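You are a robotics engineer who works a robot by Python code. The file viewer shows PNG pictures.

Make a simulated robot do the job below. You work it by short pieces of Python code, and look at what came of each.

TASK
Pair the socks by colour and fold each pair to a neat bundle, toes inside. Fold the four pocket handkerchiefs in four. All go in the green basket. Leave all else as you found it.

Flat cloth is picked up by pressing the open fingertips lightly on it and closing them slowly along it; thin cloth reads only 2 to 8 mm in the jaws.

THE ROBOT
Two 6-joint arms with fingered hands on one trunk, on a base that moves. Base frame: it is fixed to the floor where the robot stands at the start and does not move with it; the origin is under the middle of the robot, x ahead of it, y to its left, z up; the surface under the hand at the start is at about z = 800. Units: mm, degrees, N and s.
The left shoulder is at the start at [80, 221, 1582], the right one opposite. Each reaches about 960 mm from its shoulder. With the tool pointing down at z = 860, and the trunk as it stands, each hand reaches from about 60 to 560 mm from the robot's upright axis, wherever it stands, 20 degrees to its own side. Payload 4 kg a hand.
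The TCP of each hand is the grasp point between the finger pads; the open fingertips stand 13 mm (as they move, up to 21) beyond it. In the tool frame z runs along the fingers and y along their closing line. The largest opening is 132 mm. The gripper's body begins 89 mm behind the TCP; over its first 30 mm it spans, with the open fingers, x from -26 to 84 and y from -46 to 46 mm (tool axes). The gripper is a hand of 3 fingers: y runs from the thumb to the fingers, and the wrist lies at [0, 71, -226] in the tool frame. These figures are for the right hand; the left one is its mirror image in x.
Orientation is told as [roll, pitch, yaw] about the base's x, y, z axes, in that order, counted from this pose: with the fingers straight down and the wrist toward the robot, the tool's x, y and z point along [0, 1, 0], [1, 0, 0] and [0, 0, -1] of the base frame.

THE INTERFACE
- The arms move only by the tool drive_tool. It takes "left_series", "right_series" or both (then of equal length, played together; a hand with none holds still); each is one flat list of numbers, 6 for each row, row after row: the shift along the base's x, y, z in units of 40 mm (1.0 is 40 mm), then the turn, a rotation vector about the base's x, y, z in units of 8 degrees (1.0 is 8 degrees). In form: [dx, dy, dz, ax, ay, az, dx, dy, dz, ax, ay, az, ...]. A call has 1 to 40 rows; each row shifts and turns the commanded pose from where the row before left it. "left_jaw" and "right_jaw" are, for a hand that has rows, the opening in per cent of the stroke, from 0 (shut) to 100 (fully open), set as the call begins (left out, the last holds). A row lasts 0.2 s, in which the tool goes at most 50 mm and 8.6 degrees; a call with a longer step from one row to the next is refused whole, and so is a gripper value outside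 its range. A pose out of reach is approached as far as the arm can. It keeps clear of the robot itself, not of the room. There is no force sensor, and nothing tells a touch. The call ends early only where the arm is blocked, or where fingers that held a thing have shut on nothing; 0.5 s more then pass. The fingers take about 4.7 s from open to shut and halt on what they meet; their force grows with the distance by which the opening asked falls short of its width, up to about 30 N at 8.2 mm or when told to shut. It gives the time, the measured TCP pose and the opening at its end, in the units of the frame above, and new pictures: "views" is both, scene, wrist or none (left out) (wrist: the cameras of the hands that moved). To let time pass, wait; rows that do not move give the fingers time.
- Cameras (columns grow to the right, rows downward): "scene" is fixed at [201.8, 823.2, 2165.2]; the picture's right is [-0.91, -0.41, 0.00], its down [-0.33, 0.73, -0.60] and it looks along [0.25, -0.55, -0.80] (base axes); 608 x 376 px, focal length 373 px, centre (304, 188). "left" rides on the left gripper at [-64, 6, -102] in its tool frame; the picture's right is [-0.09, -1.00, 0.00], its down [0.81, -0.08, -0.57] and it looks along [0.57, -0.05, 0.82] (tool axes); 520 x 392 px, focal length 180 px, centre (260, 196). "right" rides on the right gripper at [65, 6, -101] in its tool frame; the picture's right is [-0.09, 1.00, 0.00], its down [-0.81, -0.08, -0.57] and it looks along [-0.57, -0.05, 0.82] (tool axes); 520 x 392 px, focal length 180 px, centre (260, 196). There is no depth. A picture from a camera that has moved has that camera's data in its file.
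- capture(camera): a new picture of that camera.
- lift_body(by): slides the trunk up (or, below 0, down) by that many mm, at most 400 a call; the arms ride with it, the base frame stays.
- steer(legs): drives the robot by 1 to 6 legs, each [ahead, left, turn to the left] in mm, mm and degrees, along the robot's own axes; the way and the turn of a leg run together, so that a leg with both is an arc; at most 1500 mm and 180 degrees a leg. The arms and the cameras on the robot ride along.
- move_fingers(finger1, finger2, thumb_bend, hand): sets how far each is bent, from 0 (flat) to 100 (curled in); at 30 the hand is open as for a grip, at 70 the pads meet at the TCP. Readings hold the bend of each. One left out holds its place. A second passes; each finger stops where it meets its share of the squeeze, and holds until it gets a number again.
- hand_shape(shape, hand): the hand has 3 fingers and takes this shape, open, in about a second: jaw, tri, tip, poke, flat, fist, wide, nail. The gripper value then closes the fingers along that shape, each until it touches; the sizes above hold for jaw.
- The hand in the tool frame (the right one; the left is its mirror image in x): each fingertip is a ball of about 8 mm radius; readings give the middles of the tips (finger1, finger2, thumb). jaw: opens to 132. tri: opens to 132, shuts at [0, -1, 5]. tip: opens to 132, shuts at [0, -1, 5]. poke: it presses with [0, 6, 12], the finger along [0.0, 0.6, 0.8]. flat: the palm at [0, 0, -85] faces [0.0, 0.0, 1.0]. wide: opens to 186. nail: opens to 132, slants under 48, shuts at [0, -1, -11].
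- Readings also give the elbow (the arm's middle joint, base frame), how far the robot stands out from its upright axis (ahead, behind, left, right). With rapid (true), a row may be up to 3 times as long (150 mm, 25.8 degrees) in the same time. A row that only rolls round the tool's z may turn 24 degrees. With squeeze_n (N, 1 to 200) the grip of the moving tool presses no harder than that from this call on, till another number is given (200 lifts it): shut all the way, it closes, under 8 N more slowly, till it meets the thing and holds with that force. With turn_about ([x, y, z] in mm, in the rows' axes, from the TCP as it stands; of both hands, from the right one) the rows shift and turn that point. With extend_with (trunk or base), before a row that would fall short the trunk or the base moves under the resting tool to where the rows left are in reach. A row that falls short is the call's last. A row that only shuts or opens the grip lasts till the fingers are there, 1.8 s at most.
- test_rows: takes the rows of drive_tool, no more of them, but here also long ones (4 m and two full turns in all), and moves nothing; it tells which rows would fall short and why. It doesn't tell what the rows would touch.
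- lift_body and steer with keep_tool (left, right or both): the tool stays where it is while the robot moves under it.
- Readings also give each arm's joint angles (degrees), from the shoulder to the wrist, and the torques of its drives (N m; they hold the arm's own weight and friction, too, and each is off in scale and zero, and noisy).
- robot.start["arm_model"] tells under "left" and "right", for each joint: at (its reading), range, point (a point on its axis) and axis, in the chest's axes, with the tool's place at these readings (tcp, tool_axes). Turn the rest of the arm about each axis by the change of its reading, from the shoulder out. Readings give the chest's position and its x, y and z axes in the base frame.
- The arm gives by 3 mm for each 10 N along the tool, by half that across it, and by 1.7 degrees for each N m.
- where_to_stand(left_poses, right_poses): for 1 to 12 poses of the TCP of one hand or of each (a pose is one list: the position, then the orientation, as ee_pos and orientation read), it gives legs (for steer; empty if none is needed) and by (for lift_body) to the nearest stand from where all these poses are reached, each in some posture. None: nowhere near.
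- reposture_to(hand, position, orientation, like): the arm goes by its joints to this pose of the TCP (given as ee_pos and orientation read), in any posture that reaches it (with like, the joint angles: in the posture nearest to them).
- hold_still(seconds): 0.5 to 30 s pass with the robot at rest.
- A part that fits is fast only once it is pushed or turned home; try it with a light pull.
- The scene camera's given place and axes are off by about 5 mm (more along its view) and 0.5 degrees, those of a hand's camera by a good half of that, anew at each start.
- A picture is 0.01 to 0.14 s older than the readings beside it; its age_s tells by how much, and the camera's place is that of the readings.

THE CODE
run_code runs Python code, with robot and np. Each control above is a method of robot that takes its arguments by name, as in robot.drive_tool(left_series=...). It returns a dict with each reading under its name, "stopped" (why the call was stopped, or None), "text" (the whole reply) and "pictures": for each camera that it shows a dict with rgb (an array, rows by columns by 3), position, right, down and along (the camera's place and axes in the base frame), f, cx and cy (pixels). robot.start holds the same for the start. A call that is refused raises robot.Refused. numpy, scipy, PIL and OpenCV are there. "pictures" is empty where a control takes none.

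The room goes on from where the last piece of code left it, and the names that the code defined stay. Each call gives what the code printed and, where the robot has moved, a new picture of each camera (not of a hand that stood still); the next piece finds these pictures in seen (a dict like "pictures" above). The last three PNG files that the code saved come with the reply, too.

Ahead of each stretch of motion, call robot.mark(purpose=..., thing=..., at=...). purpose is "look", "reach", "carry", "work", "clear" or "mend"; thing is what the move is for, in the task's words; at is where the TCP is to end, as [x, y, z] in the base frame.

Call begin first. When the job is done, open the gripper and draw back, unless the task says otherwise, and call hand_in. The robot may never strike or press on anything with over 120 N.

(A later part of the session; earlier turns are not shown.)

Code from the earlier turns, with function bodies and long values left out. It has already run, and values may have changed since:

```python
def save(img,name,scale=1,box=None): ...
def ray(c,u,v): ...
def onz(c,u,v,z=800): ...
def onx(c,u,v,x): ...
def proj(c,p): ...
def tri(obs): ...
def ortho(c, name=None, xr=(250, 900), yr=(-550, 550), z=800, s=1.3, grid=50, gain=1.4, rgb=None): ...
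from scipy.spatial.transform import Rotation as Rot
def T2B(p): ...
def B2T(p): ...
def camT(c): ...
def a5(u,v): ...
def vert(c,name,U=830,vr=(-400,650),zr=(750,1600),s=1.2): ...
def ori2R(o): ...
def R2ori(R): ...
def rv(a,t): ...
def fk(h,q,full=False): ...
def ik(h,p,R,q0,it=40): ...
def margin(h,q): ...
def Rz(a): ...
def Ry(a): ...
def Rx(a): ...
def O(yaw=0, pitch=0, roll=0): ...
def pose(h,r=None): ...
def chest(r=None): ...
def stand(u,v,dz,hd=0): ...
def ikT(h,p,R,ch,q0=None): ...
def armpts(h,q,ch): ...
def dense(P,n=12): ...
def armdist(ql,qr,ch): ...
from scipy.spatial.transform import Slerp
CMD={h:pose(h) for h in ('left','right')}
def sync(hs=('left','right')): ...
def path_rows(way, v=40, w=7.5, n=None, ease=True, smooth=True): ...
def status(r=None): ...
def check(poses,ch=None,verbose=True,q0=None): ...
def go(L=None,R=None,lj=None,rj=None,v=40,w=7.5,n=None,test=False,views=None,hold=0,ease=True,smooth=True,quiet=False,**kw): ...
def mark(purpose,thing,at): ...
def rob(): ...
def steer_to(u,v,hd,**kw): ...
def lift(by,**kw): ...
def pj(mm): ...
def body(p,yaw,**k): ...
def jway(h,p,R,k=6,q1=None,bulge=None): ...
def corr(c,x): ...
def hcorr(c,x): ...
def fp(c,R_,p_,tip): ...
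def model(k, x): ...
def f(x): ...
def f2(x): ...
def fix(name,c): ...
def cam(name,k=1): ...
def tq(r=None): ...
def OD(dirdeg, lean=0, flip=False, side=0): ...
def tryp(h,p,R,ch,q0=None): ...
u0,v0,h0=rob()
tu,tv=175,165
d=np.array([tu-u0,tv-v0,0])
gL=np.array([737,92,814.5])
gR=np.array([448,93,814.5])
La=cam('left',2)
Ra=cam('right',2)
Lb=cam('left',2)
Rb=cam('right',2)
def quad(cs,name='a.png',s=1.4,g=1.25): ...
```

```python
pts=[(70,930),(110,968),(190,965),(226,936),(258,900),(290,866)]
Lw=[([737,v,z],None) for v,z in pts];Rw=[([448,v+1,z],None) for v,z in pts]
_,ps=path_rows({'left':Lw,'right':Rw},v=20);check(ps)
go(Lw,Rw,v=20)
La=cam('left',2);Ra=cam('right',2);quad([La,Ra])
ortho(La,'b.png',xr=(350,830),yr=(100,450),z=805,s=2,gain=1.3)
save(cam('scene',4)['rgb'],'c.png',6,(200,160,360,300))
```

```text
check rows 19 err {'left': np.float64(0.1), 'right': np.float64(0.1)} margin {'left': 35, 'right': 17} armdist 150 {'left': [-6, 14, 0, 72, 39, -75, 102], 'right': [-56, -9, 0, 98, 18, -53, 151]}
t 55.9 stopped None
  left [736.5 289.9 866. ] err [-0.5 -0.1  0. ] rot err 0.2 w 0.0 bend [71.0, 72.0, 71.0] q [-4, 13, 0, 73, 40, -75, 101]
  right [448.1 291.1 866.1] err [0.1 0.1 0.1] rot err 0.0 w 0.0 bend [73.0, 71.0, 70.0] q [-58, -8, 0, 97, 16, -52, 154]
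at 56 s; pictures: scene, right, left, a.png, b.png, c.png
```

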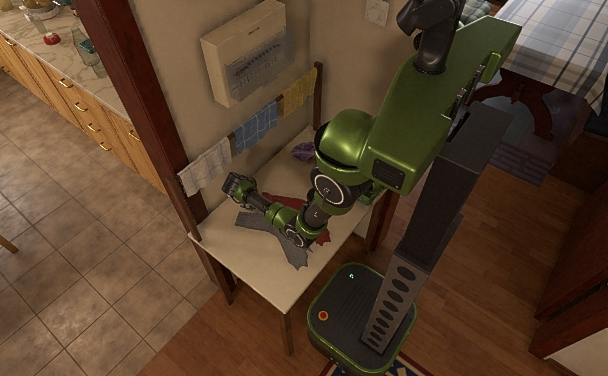

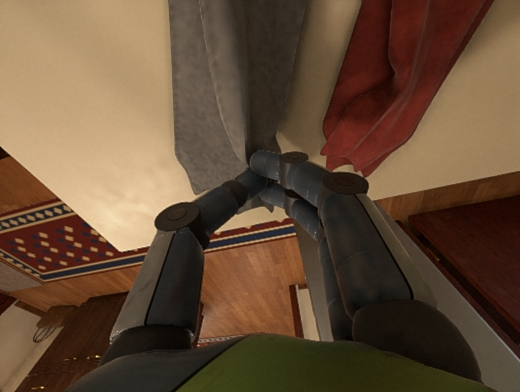

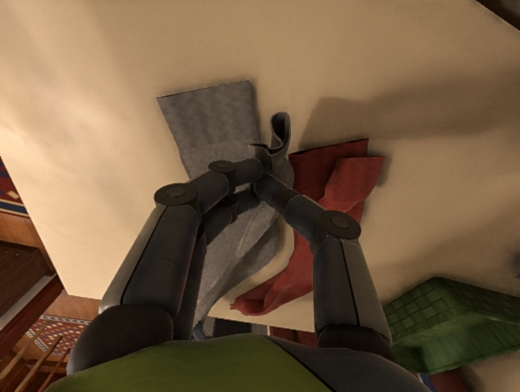

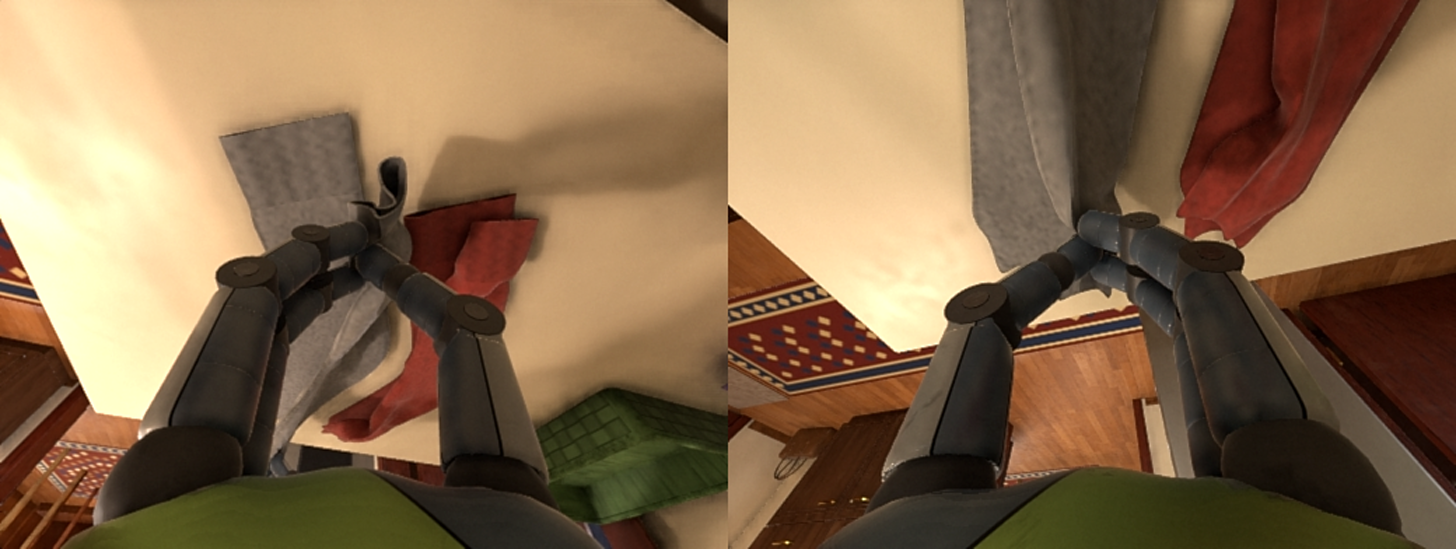

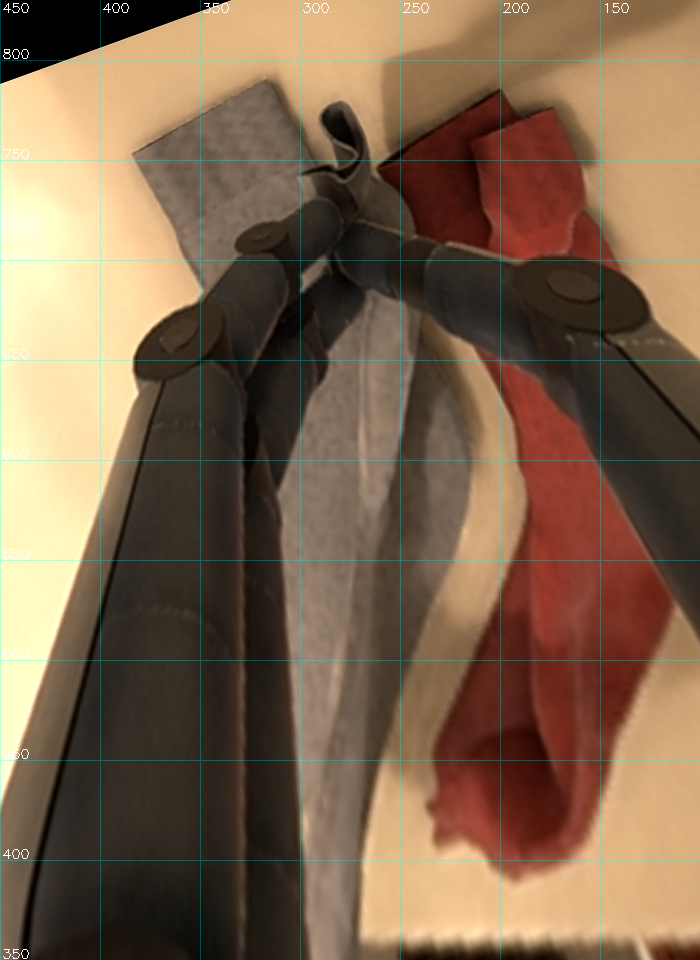

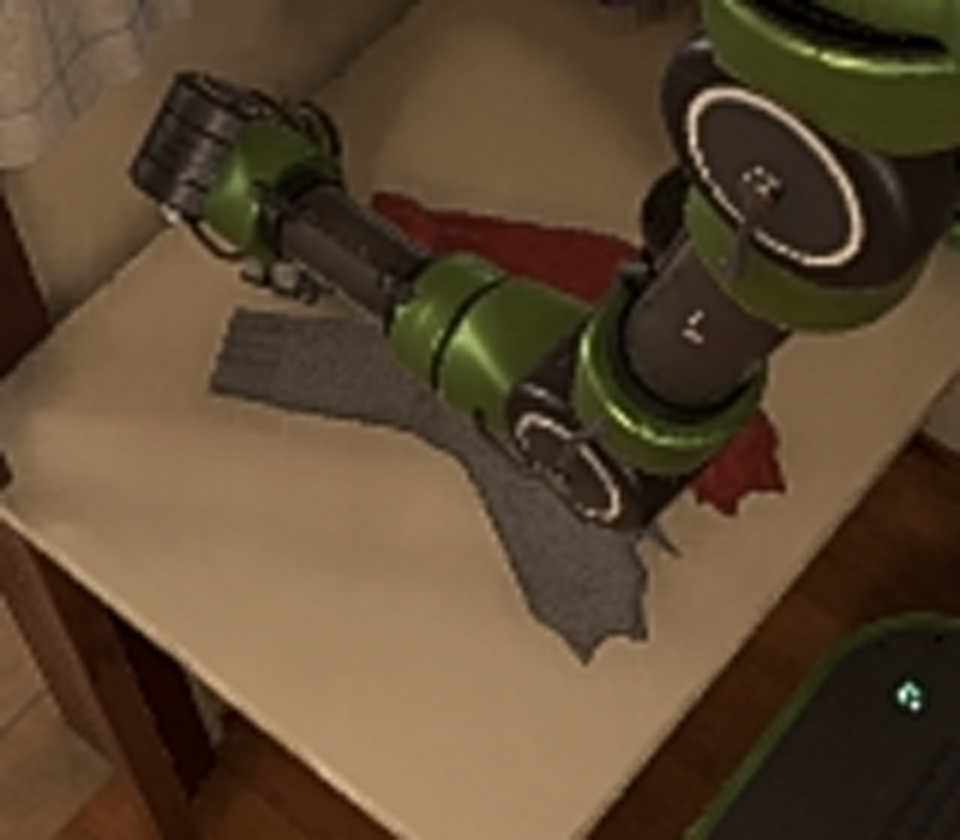

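```python
pts=[(318,842),(338,826),(349,822)]
go([([737,v,z],None) for v,z in pts],[([448,v+1,z],None) for v,z in pts],v=14)
La=cam('left',2);Ra=cam('right',2)
mark('clear','grey socks',[720,345,900])
go([(None,None)],[(None,None)],lj=pj(26),rj=pj(26),n=1,hold=4)
go([([737,353,850],None),([700,335,930],O(100))],[([448,354,850],None),([445,290,900],O(-85))],v=25,lj=pj(40),rj=pj(40))
Lb=cam('left',2);Rb=cam('right',2);quad([La,Ra,Lb,Rb])
ortho(Lb,'b.png',xr=(350,830),yr=(80,450),z=807,s=2,gain=1.3);ortho(Rb,'c.png',xr=(350,620),yr=(80,450),z=807,s=2,gain=1.3)
```

```text
t 58.0 stopped None
  left [736.4 348.8 821.8] err [-0.6 -0.2 -0.2] rot err 0.2 w 0.0 bend [71.0, 72.0, 71.0] q [3, 15, 0, 62, 42, -74, 89]
  right [447.8 350.2 822.4] err [-0.2  0.2  0.4] rot err 0.0 w 0.0 bend [73.0, 71.0, 70.0] q [-63, 2, 0, 80, 14, -43, 157]
t 59.8 stopped None
  left [736.8 349.3 821.8] err [-0.2  0.3 -0.2] rot err 0.2 w 26.2 bend [62.0, 62.0, 62.0] q [3, 15, 0, 62, 41, -74, 89]
  right [448.  350.7 822.2] err [-0.   0.7  0.2] rot err 0.0 w 26.6 bend [62.0, 62.0, 62.0] q [-63, 2, 0, 79, 14, -43, 157]
t 62.0 stopped None
  left [700. 335. 930.] err [-0.  0. -0.] rot err 0.1 w 39.5 bend [58.0, 58.0, 58.0] q [2, 7, 0, 91, 40, -92, 100]
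  right [445.3 291.1 900. ] err [0.3 1.1 0. ] rot err 0.4 w 39.9 bend [58.0, 58.0, 58.0] q [-56, -7, 0, 102, 26, -64, 137]
at 62 s; pictures: scene, right, left, a.png, b.png, c.png
```

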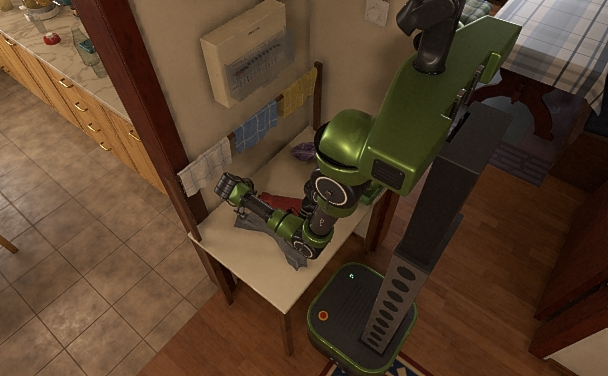

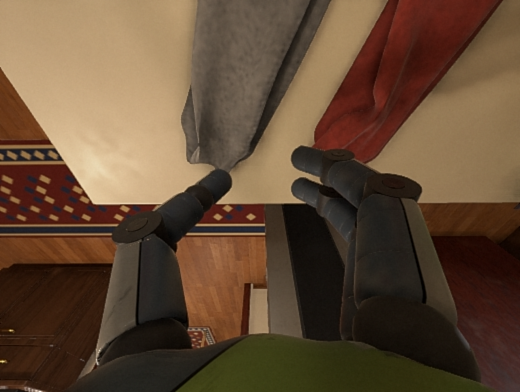

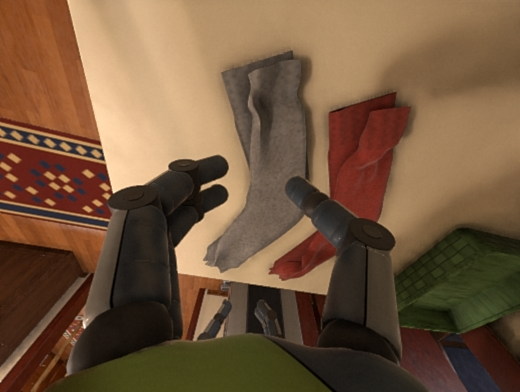

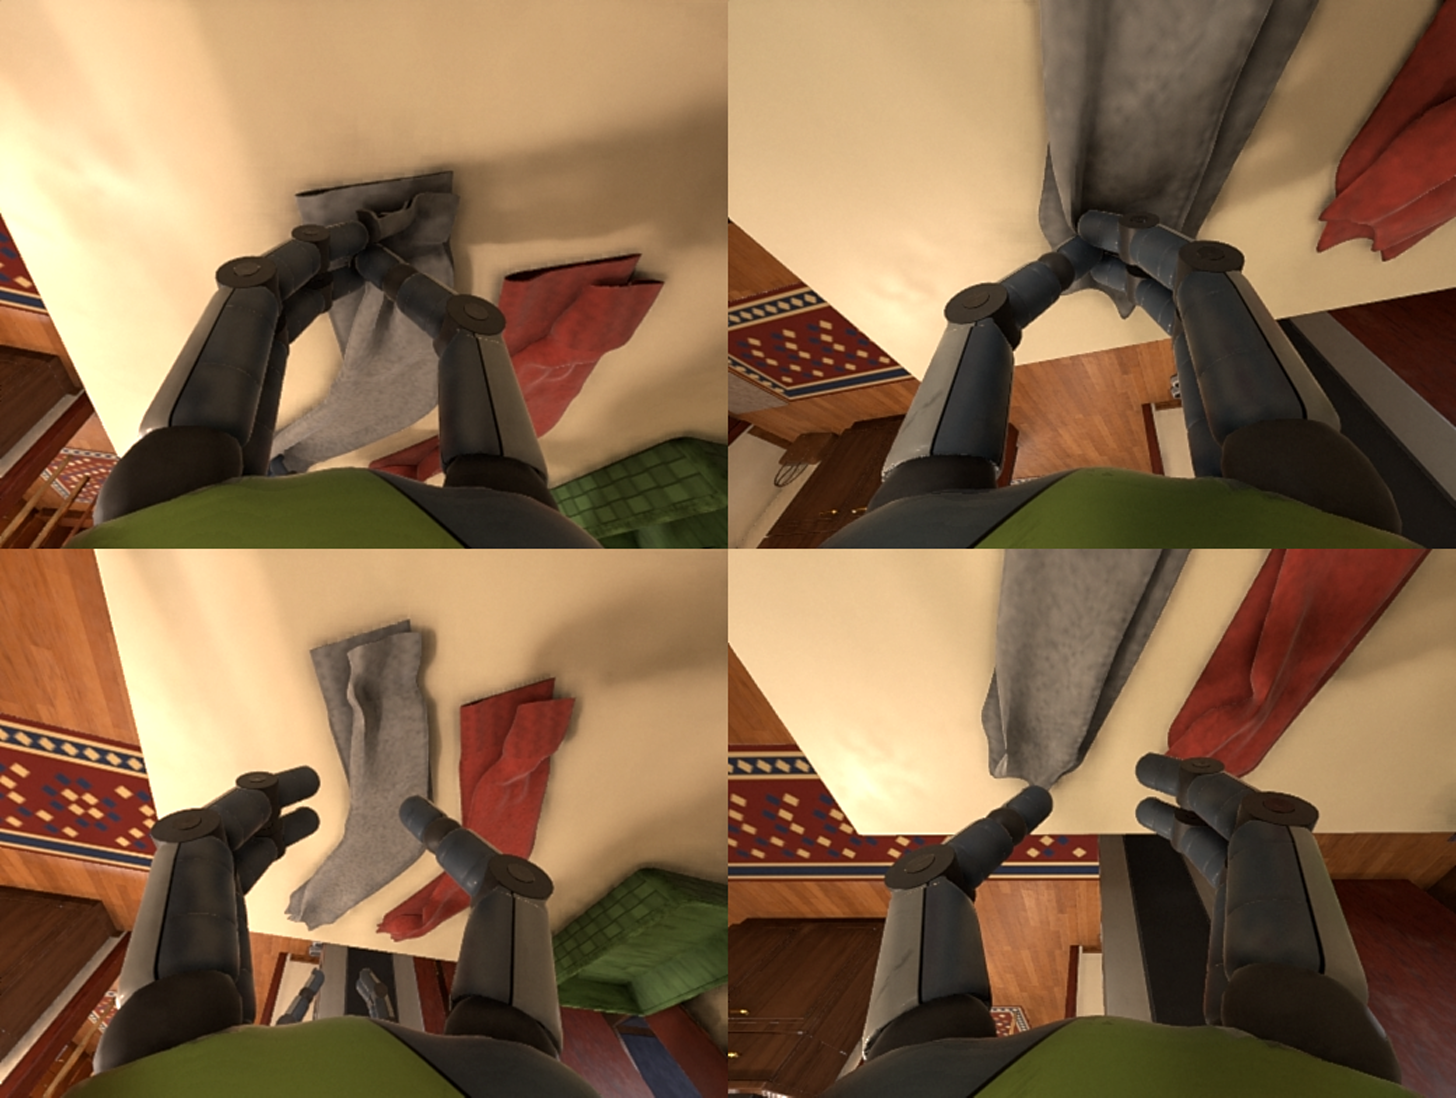

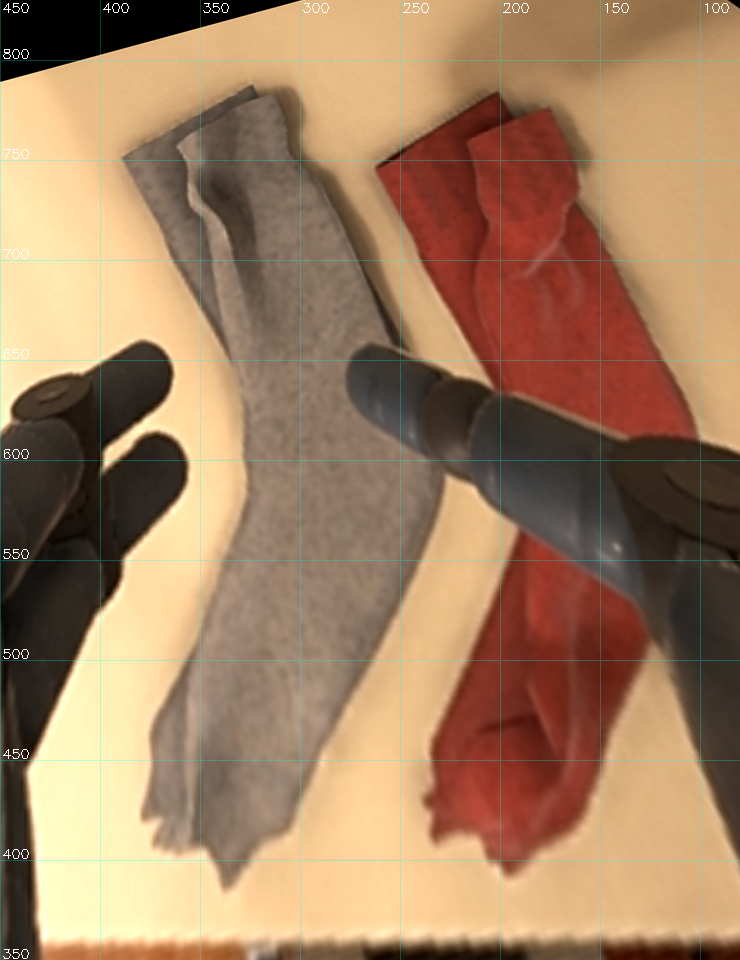

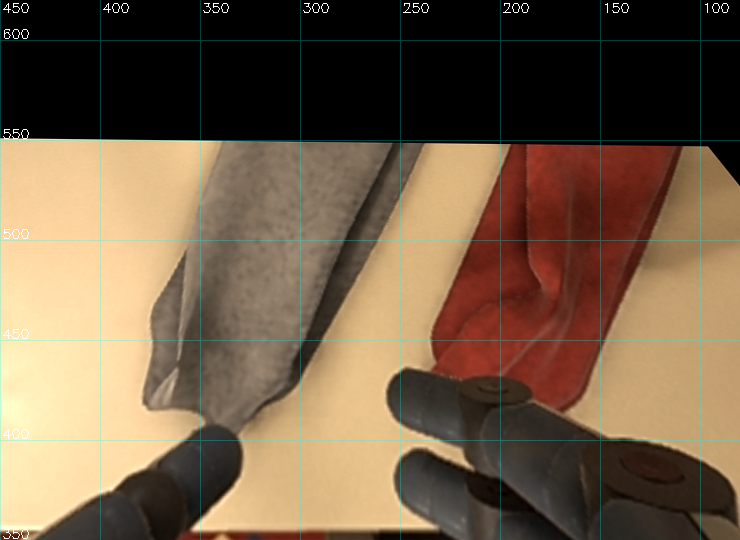

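```python
Lw=jway('left',[665,400,950],OD(15,0,True),k=12,q1=[0,10,0,85,-15,-75,-150],bulge=[0,-6,0,8,0,-10,0])
print([a[0].round().tolist() for a in Lw])
p0,R0r=CMD['right'];sl=Slerp([0,1],Rot.from_matrix([R0r,OD(-18,8)]))
Rw=[(p0+(np.array([415,207,865])-p0)*min(1,s*1.6),sl(min(1,s*1.6)).as_matrix()) for s in np.linspace(0,1,13)[1:]]
ps=go(Lw,Rw,test=True,w=8.2)
```

```text
[[716.0, 361.0, 930.0], [732.0, 364.0, 942.0], [743.0, 356.0, 958.0], [746.0, 340.0, 975.0], [741.0, 320.0, 989.0], [728.0, 301.0, 997.0], [709.0, 288.0, 997.0], [689.0, 285.0, 989.0], [671.0, 294.0, 975.0], [659.0, 318.0, 961.0], [657.0, 355.0, 950.0], [665.0, 400.0, 950.0]]
check rows 36 err {'left': np.float64(0.3), 'right': np.float64(0.3)} margin {'left': 10, 'right': 15} armdist 156 {'left': [-3, -6, 0, 109, -12, -65, -162], 'right': [-51, -11, 0, 102, 30, -100, 73]}
every row is in reach
left fingertips at the last pose, as now bent (base frame): [[712.0, 242.0, 945.0], [713.0, 218.0, 944.0], [770.0, 232.0, 946.0]]
right fingertips at the last pose, as now bent (base frame): [[482.0, 99.0, 865.0], [470.0, 78.0, 865.0], [428.0, 118.0, 858.0]]
at 62 s; pictures: scene
```

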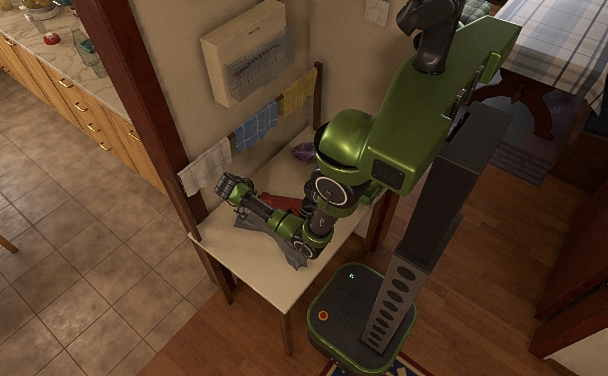

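```python
Lw=jway('left',[665,400,950],OD(22,0,True),k=12,q1=[0,10,0,85,-15,-75,-150],bulge=[0,-6,0,8,0,-10,0])
mark('reach','red socks\' toes',[418,207,818])
go(Lw,Rw,w=8.2,rj=pj(36),lj=pj(36))
La=cam('left',2);Ra=cam('right',2);quad([La,Ra])
ortho(Ra,'b.png',xr=(350,560),yr=(80,300),z=806,s=4,gain=1.5,grid=20)
```

```text
t 70.3 stopped None
  left [665.1 400.1 948.5] err [ 0.1  0.1 -1.5] rot err 0.3 w 35.3 bend [59.0, 59.0, 59.0] q [-2, -6, 0, 109, -16, -66, -155]
  right [415.2 207.9 864.7] err [ 0.2  0.9 -0.3] rot err 0.4 w 35.3 bend [59.0, 59.0, 59.0] q [-53, -10, 0, 100, 31, -99, 75]
at 70 s; pictures: scene, right, left, a.png, b.png
```

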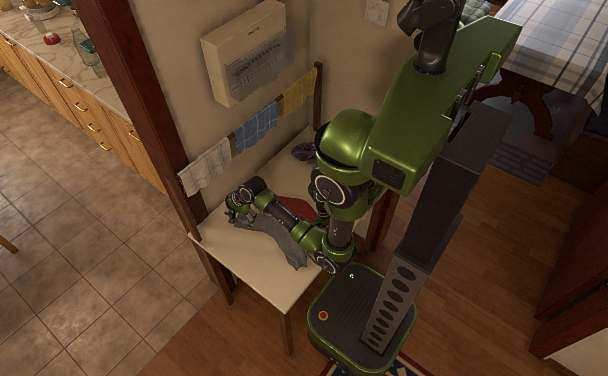

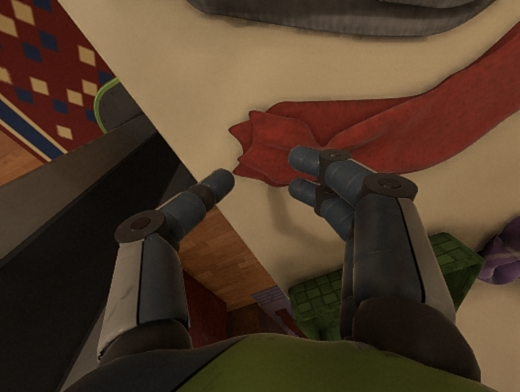

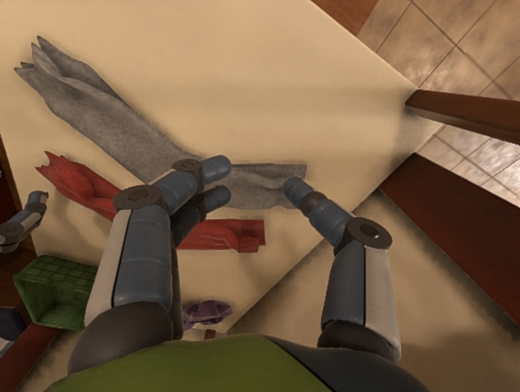

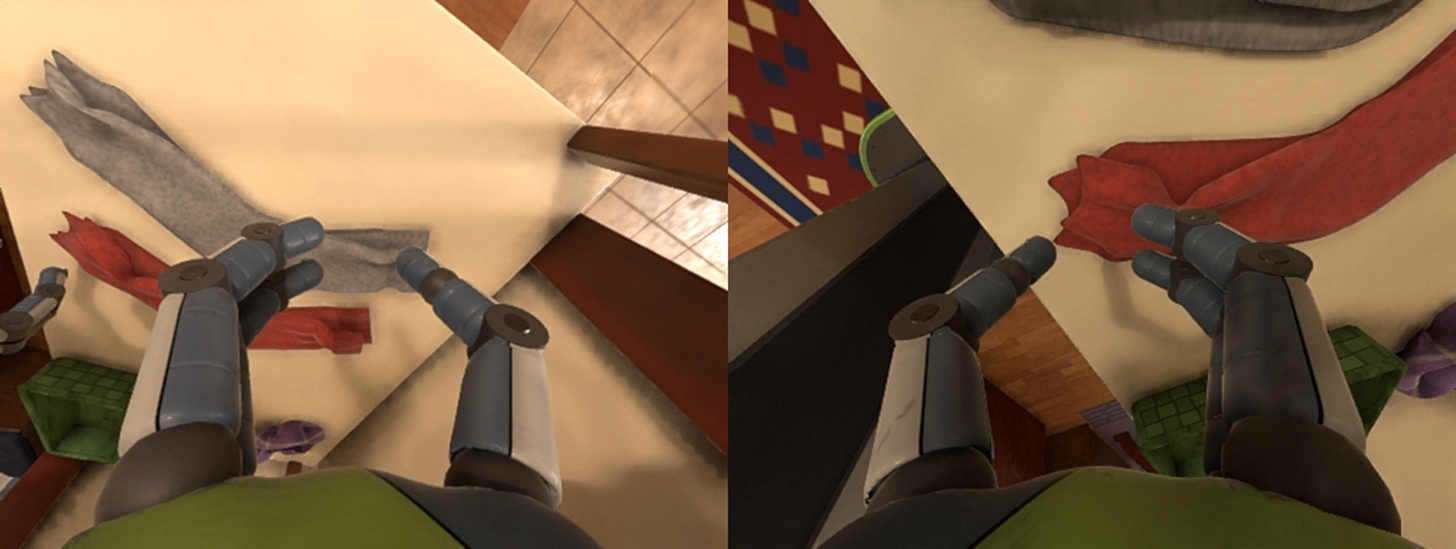

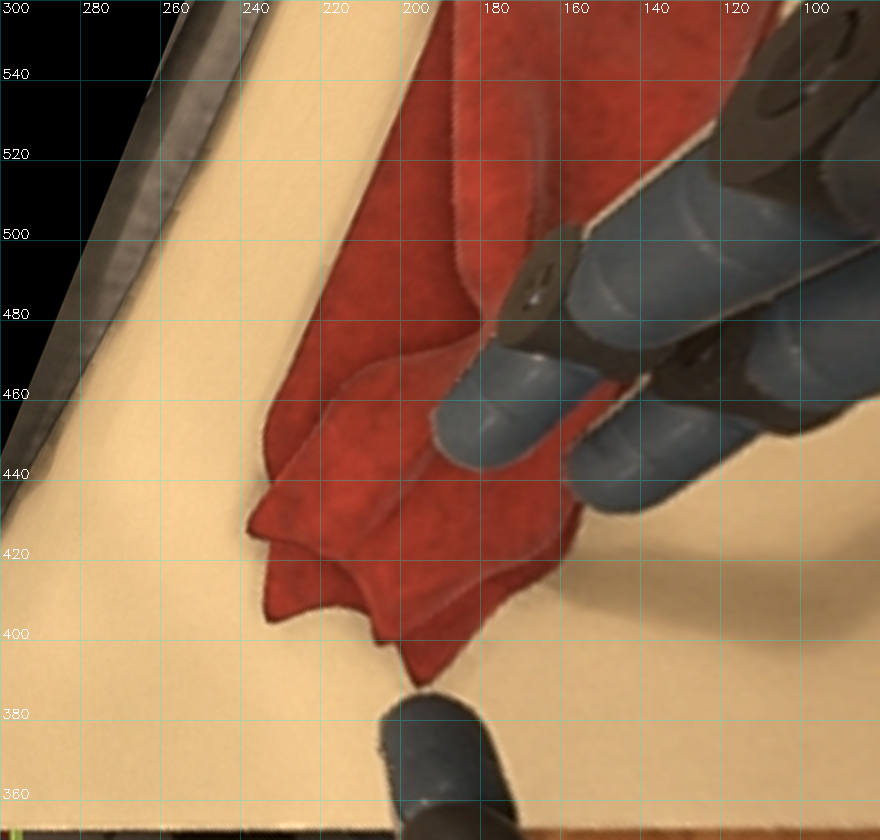

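```python
g=np.array([425,202,815.5])
go(R=[(g+[-2,1,14],OD(-20,6))],v=25,quiet=True)
go(R=[(g,None)],v=5,ease=False);tq()
Ra=cam('right',2)
go(R=[(None,None)],rj=0,n=1,hold=8);tq()
Rb=cam('right',2)
mark('work','red socks\' toes',[628,150,835])
go(R=[(g+[22,-8,45],OD(-20,8))],v=15)
La=cam('left',2);Rc=cam('right',2);quad([Ra,Rb,La,Rc])
```

```text
t 72.7 stopped None
  left [664.7 400.1 948.5] err [-0.3  0.1 -1.5] rot err 0.3 w 35.3 bend [59.0, 59.0, 59.0] q [-2, -6, 0, 109, -16, -66, -155]
  right [424.7 203.4 817.2] err [-0.3  1.4  1.7] rot err 0.4 w 35.7 bend [59.0, 59.0, 59.0] q [-50, -8, 0, 90, 32, -94, 70]
    left tq [-1.39, 7.2, 0.12, 7.53, -0.23, 0.44, 0.05] tips [[-12.2, 26.3, 6.0], [12.2, 26.6, 5.2], [0.3, -27.6, 3.3]]
    right tq [1.01, 5.22, -0.08, 3.63, -0.11, 0.2, -0.16] tips [[12.0, 25.3, 5.0], [-11.8, 25.9, 5.7], [0.7, -27.1, 4.2]]
t 76.4 stopped None
  left [665.  400.2 948.5] err [ 0.   0.2 -1.5] rot err 0.3 w 35.3 bend [59.0, 59.0, 59.0] q [-2, -6, 0, 109, -16, -66, -155]
  right [426.2 203.9 817.2] err [1.2 1.9 1.7] rot err 0.2 w 0.0 bend [71.0, 71.0, 71.0] q [-50, -8, 0, 90, 32, -94, 70]
    left tq [-1.41, 6.69, 0.13, 7.79, -0.24, 0.42, 0.08] tips [[-12.2, 26.3, 6.0], [12.2, 26.6, 5.2], [0.3, -27.6, 3.3]]
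    right tq [-0.06, 3.52, -0.26, 3.48, 0.45, -0.25, 0.0] tips [[12.3, 5.1, 5.4], [-11.9, 5.6, 5.9], [0.0, -6.9, 3.4]]
t 77.9 stopped None
  left [665.1 400.1 948.5] err [ 0.1  0.1 -1.5] rot err 0.3 w 35.3 bend [59.0, 59.0, 59.0] q [-2, -6, 0, 109, -16, -66, -155]
  right [446.4 194.7 859.5] err [-0.6  0.7 -1. ] rot err 0.2 w 0.0 bend [71.0, 71.0, 71.0] q [-47, -8, 0, 98, 30, -101, 71]
at 78 s; pictures: scene, right, a.png
```

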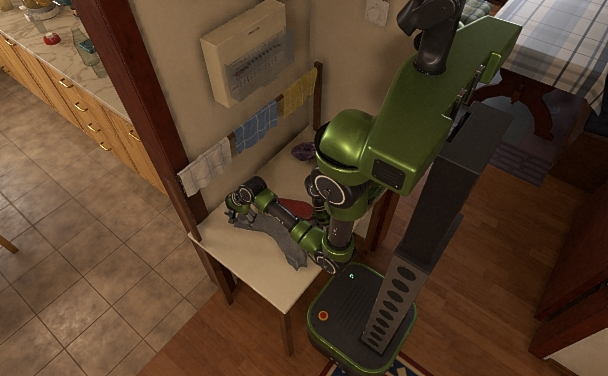

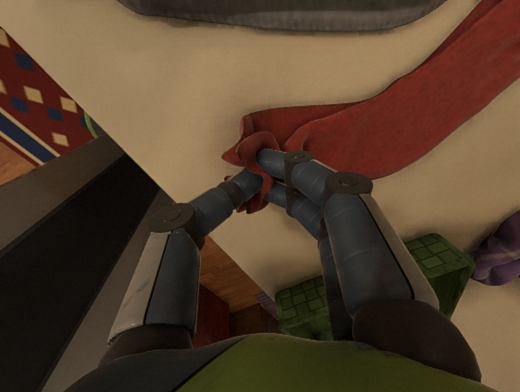

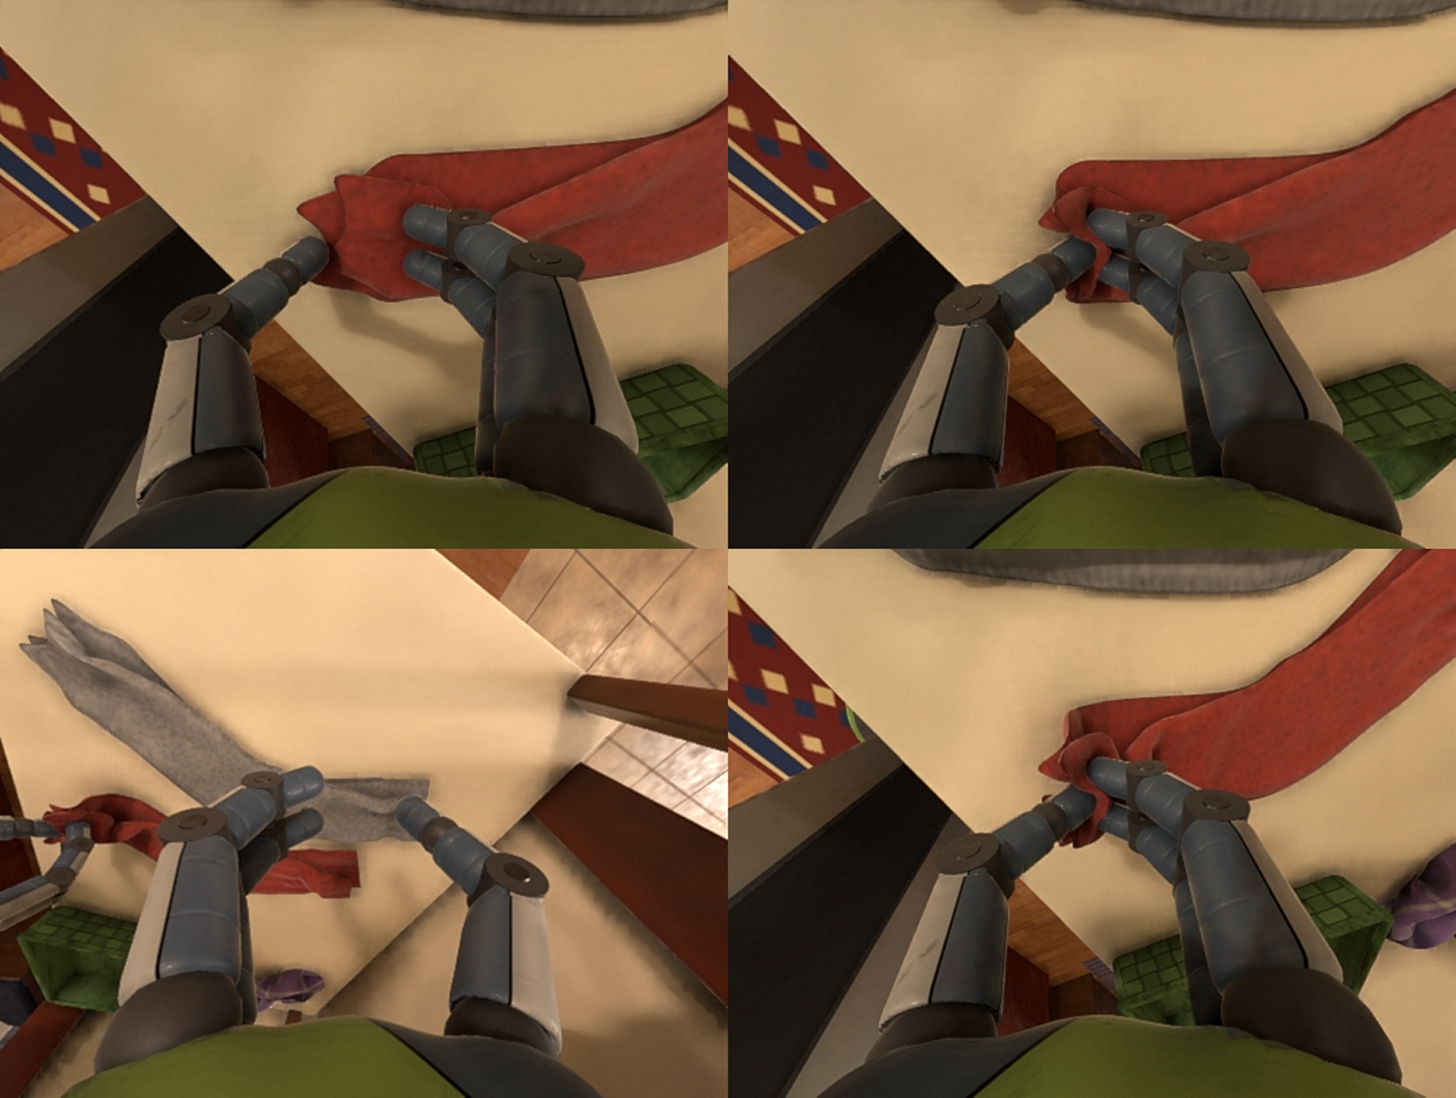

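```python
Rw=[([490,180,882],OD(-19,9)),([535,165,884],OD(-18,9)),([578,153,858],OD(-16,5)),([603,148,833],OD(-15,0))]
_,ps=path_rows({'right':Rw},v=18);check(ps)
go(R=Rw,v=18);tq()
La=cam('left',2);Ra=cam('right',2);quad([La,Ra])
ortho(Ra,'b.png',xr=(440,800),yr=(40,300),z=808,s=3,gain=1.5,grid=20)
```

```text
check rows 12 err {'right': np.float64(0.0)} margin {'right': 2} armdist 220 {'right': [-22, 12, 0, 69, 26, -112, 42]}
t 81.0 stopped None
  left [664.5 400.  949.1] err [-0.5 -0.  -0.9] rot err 0.3 w 35.3 bend [59.0, 59.0, 59.0] q [-2, -6, 0, 109, -16, -66, -155]
  right [602.6 148.9 832.3] err [-0.4  0.9 -0.7] rot err 0.2 w 0.0 bend [71.0, 71.0, 71.0] q [-24, 12, 0, 69, 26, -111, 43]
    left tq [-1.83, 6.14, 0.18, 8.02, -0.27, 0.33, 0.09] tips [[-12.2, 26.3, 6.0], [12.2, 26.6, 5.2], [0.3, -27.6, 3.3]]
    right tq [0.25, 11.83, -0.07, 4.5, 0.24, -0.32, -0.09] tips [[12.3, 5.1, 5.4], [-12.1, 6.0, 5.5], [0.0, -6.9, 3.4]]
at 81 s; pictures: scene, right, a.png, b.png
```

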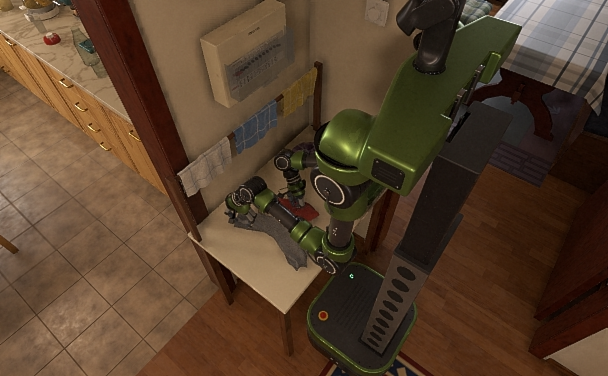

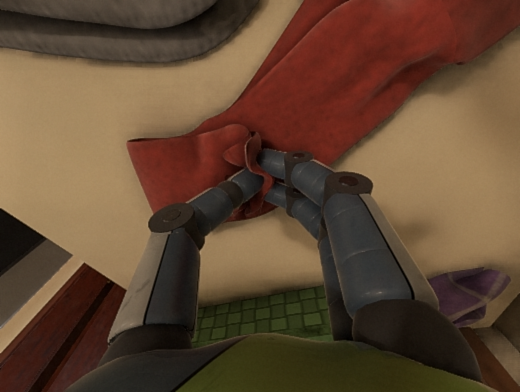

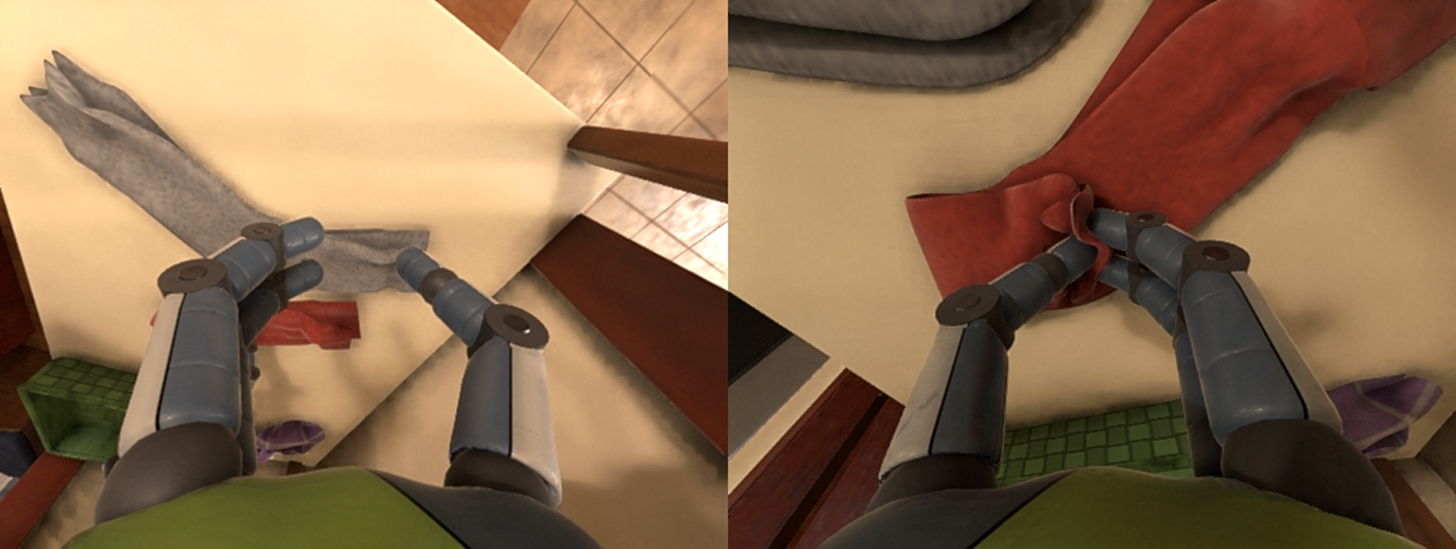

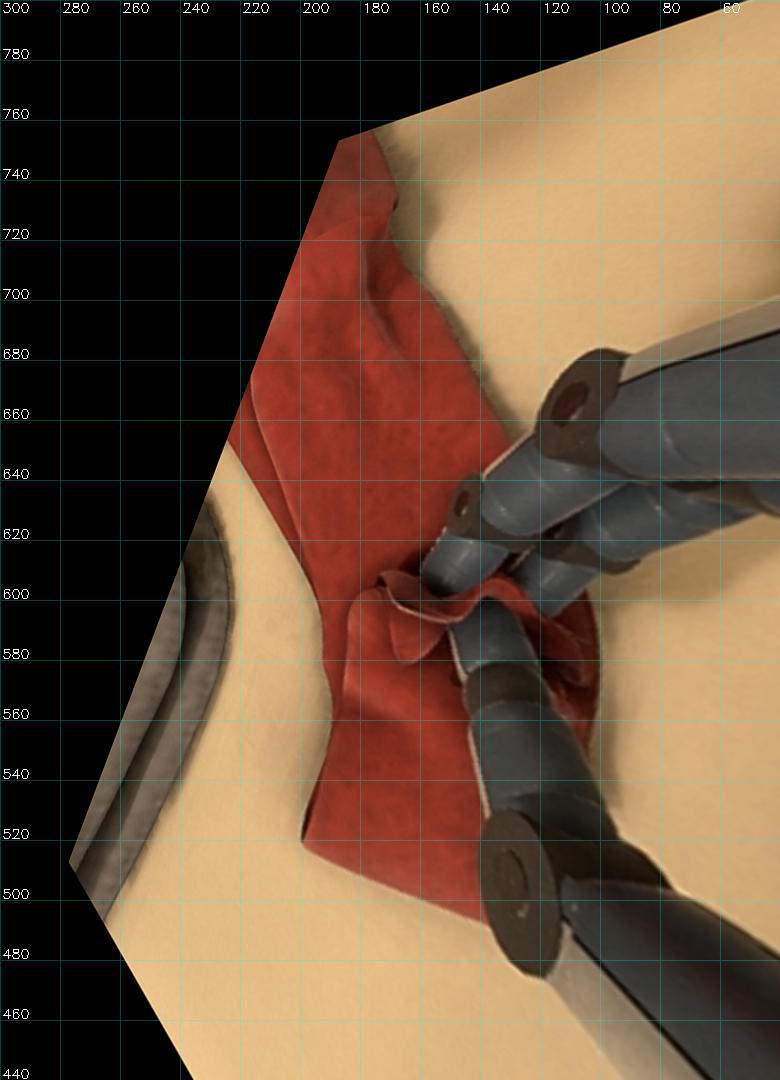

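```python
ch=chest()
for lp,ly in (([665,400,950],22),([640,480,950],35),([600,520,950],45),([560,560,960],55)):
    ql,el=ikT('left',lp,OD(ly,0,True),ch,[0,-6,0,109,-16,-66,-155])
    o=[]
    for rp,R in (([425,338,816],OD(-22,6)),([535,300,884],OD(-20,9)),([605,285,833],OD(-15,0))):
        qr,er=ikT('right',rp,R,ch);o.append((round(er),int(margin('right',qr)),round(armdist(ql,qr,ch))))
    print(lp,round(el),ql.round(),o)
mark('clear','red socks\' toes',[560,110,900])
go(R=[([607,147,831],None)],rj=pj(22),n=1,hold=3)
go(R=[([608,147,862],OD(-15,4)),([590,135,905],OD(-20,15))],v=22)
Ra=cam('right',2);La=cam('left',2);quad([La,Ra])
ortho(Ra,'b.png',xr=(440,820),yr=(40,400),z=810,s=2.6,gain=1.5,grid=20)
```

```text
[665, 400, 950] 0 [  -5.   -5.    0.  109.  -18.  -67. -153.] [(0, 29, 127), (0, 13, 102), (0, 15, 127)]
[640, 480, 950] 0 [   7.   -7.    0.  111.  -19.  -68. -152.] [(0, 29, 151), (0, 13, 157), (0, 15, 199)]
[600, 520, 950] 0 [  13.  -11.    0.  115.  -21.  -69. -148.] [(0, 29, 168), (0, 13, 188), (0, 15, 236)]
[560, 560, 960] 0 [  21.  -14.    0.  119.  -22.  -71. -146.] [(0, 29, 191), (0, 13, 223), (0, 15, 280)]
t 82.1 stopped None
  left [664.7 399.9 949. ] err [-0.3 -0.1 -1. ] rot err 0.3 w 35.3 bend [59.0, 59.0, 59.0] q [-2, -6, 0, 109, -16, -66, -155]
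  right [606.8 148.5 830. ] err [-0.2  1.5 -1. ] rot err 0.2 w 22.8 bend [63.0, 63.0, 63.0] q [-24, 13, 0, 68, 26, -110, 43]
t 83.8 stopped None
  left [664.8 400.  948.8] err [-0.2  0.  -1.2] rot err 0.3 w 35.3 bend [59.0, 59.0, 59.0] q [-2, -6, 0, 109, -16, -66, -155]
  right [590.4 136.1 904. ] err [ 0.4  1.1 -1. ] rot err 0.1 w 22.8 bend [63.0, 63.0, 63.0] q [-29, 0, 0, 97, 20, -112, 56]
at 84 s; pictures: scene, right, a.png, b.png
```

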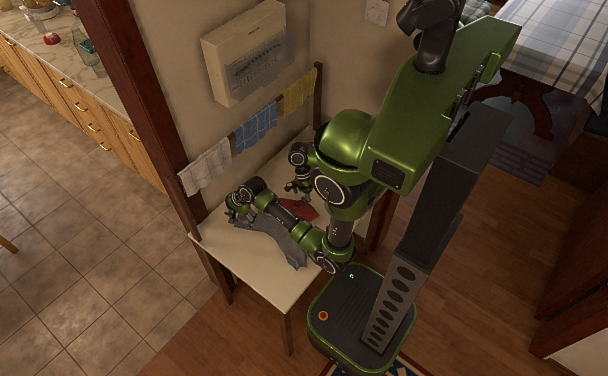

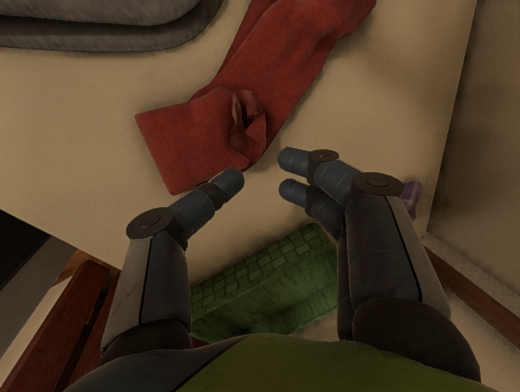

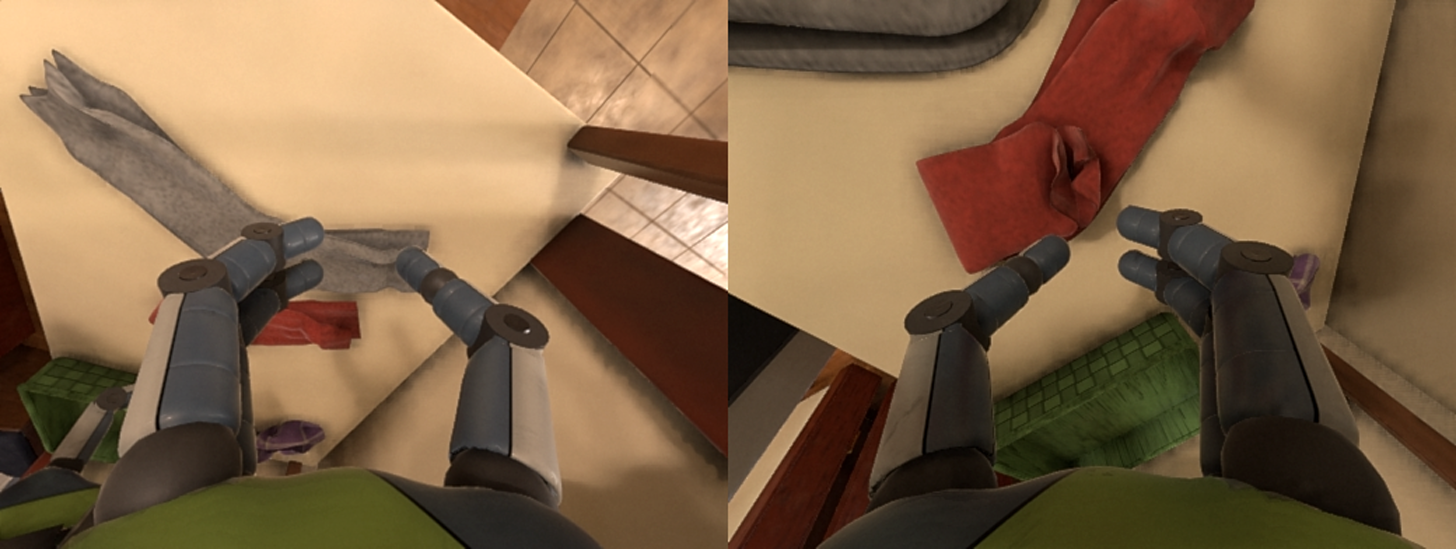

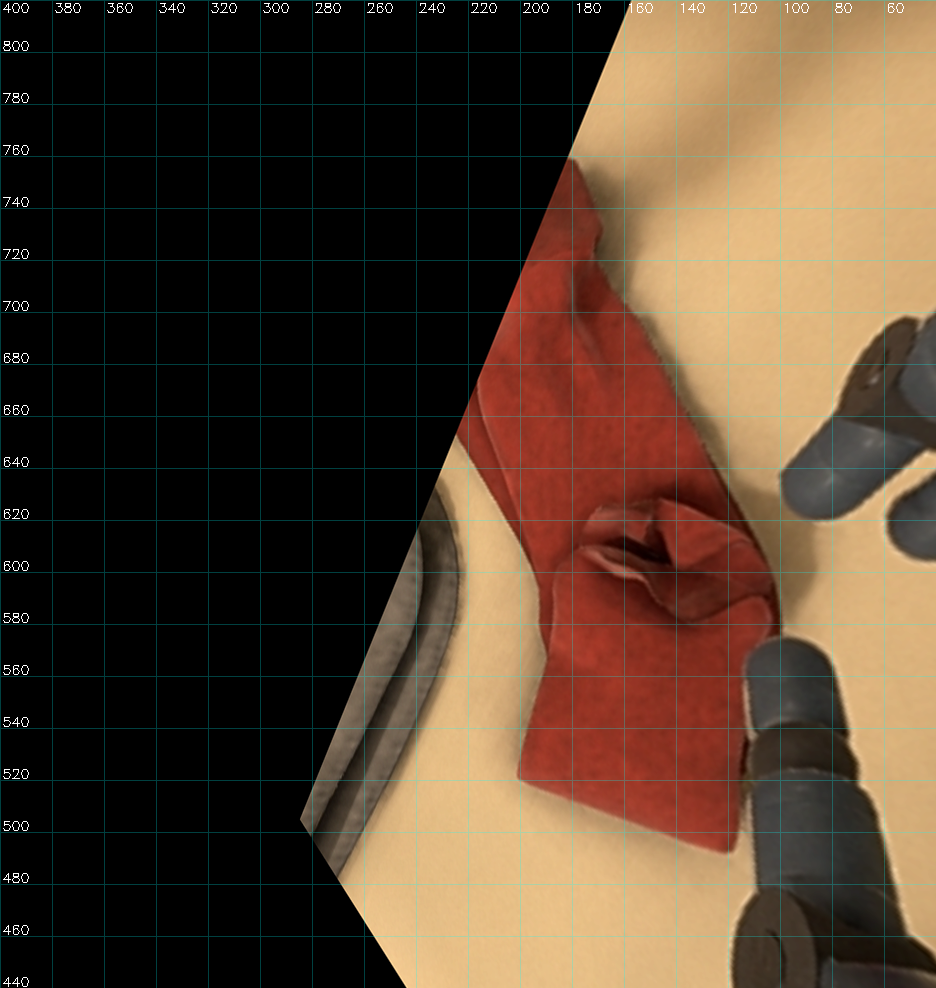

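```python
mark('reach','grey socks\' toes',[422,343,816])
Lw=[([635,470,950],OD(34,0,True)),([600,525,950],OD(45,0,True))]
Rw=[([500,240,895],OD(-22,10)),([415,345,862],OD(-22,6))]
_,ps=path_rows({'left':Lw,'right':Rw},v=35);check(ps)
go(Lw,Rw,v=35,rj=pj(28))
Ra=cam('right',2);La=cam('left',2);quad([La,Ra])
ortho(Ra,'b.png',xr=(350,560),yr=(220,440),z=806,s=4,gain=1.5,grid=20)
```

```text
check rows 9 err {'left': np.float64(0.2), 'right': np.float64(0.1)} margin {'left': 19, 'right': 2} armdist 135 {'left': [14, -11, 0, 115, -20, -68, -149], 'right': [-61, 7, 0, 82, 34, -91, 85]}
t 86.4 stopped None
  left [599.7 525.4 949. ] err [-0.3  0.4 -1. ] rot err 0.1 w 35.3 bend [59.0, 59.0, 59.0] q [17, -11, 0, 114, -18, -67, -151]
  right [414.9 346.4 861.8] err [-0.1  1.4 -0.2] rot err 0.2 w 28.1 bend [61.0, 62.0, 61.0] q [-63, 9, 0, 78, 33, -90, 85]
at 86 s; pictures: scene, right, left, a.png, b.png
```

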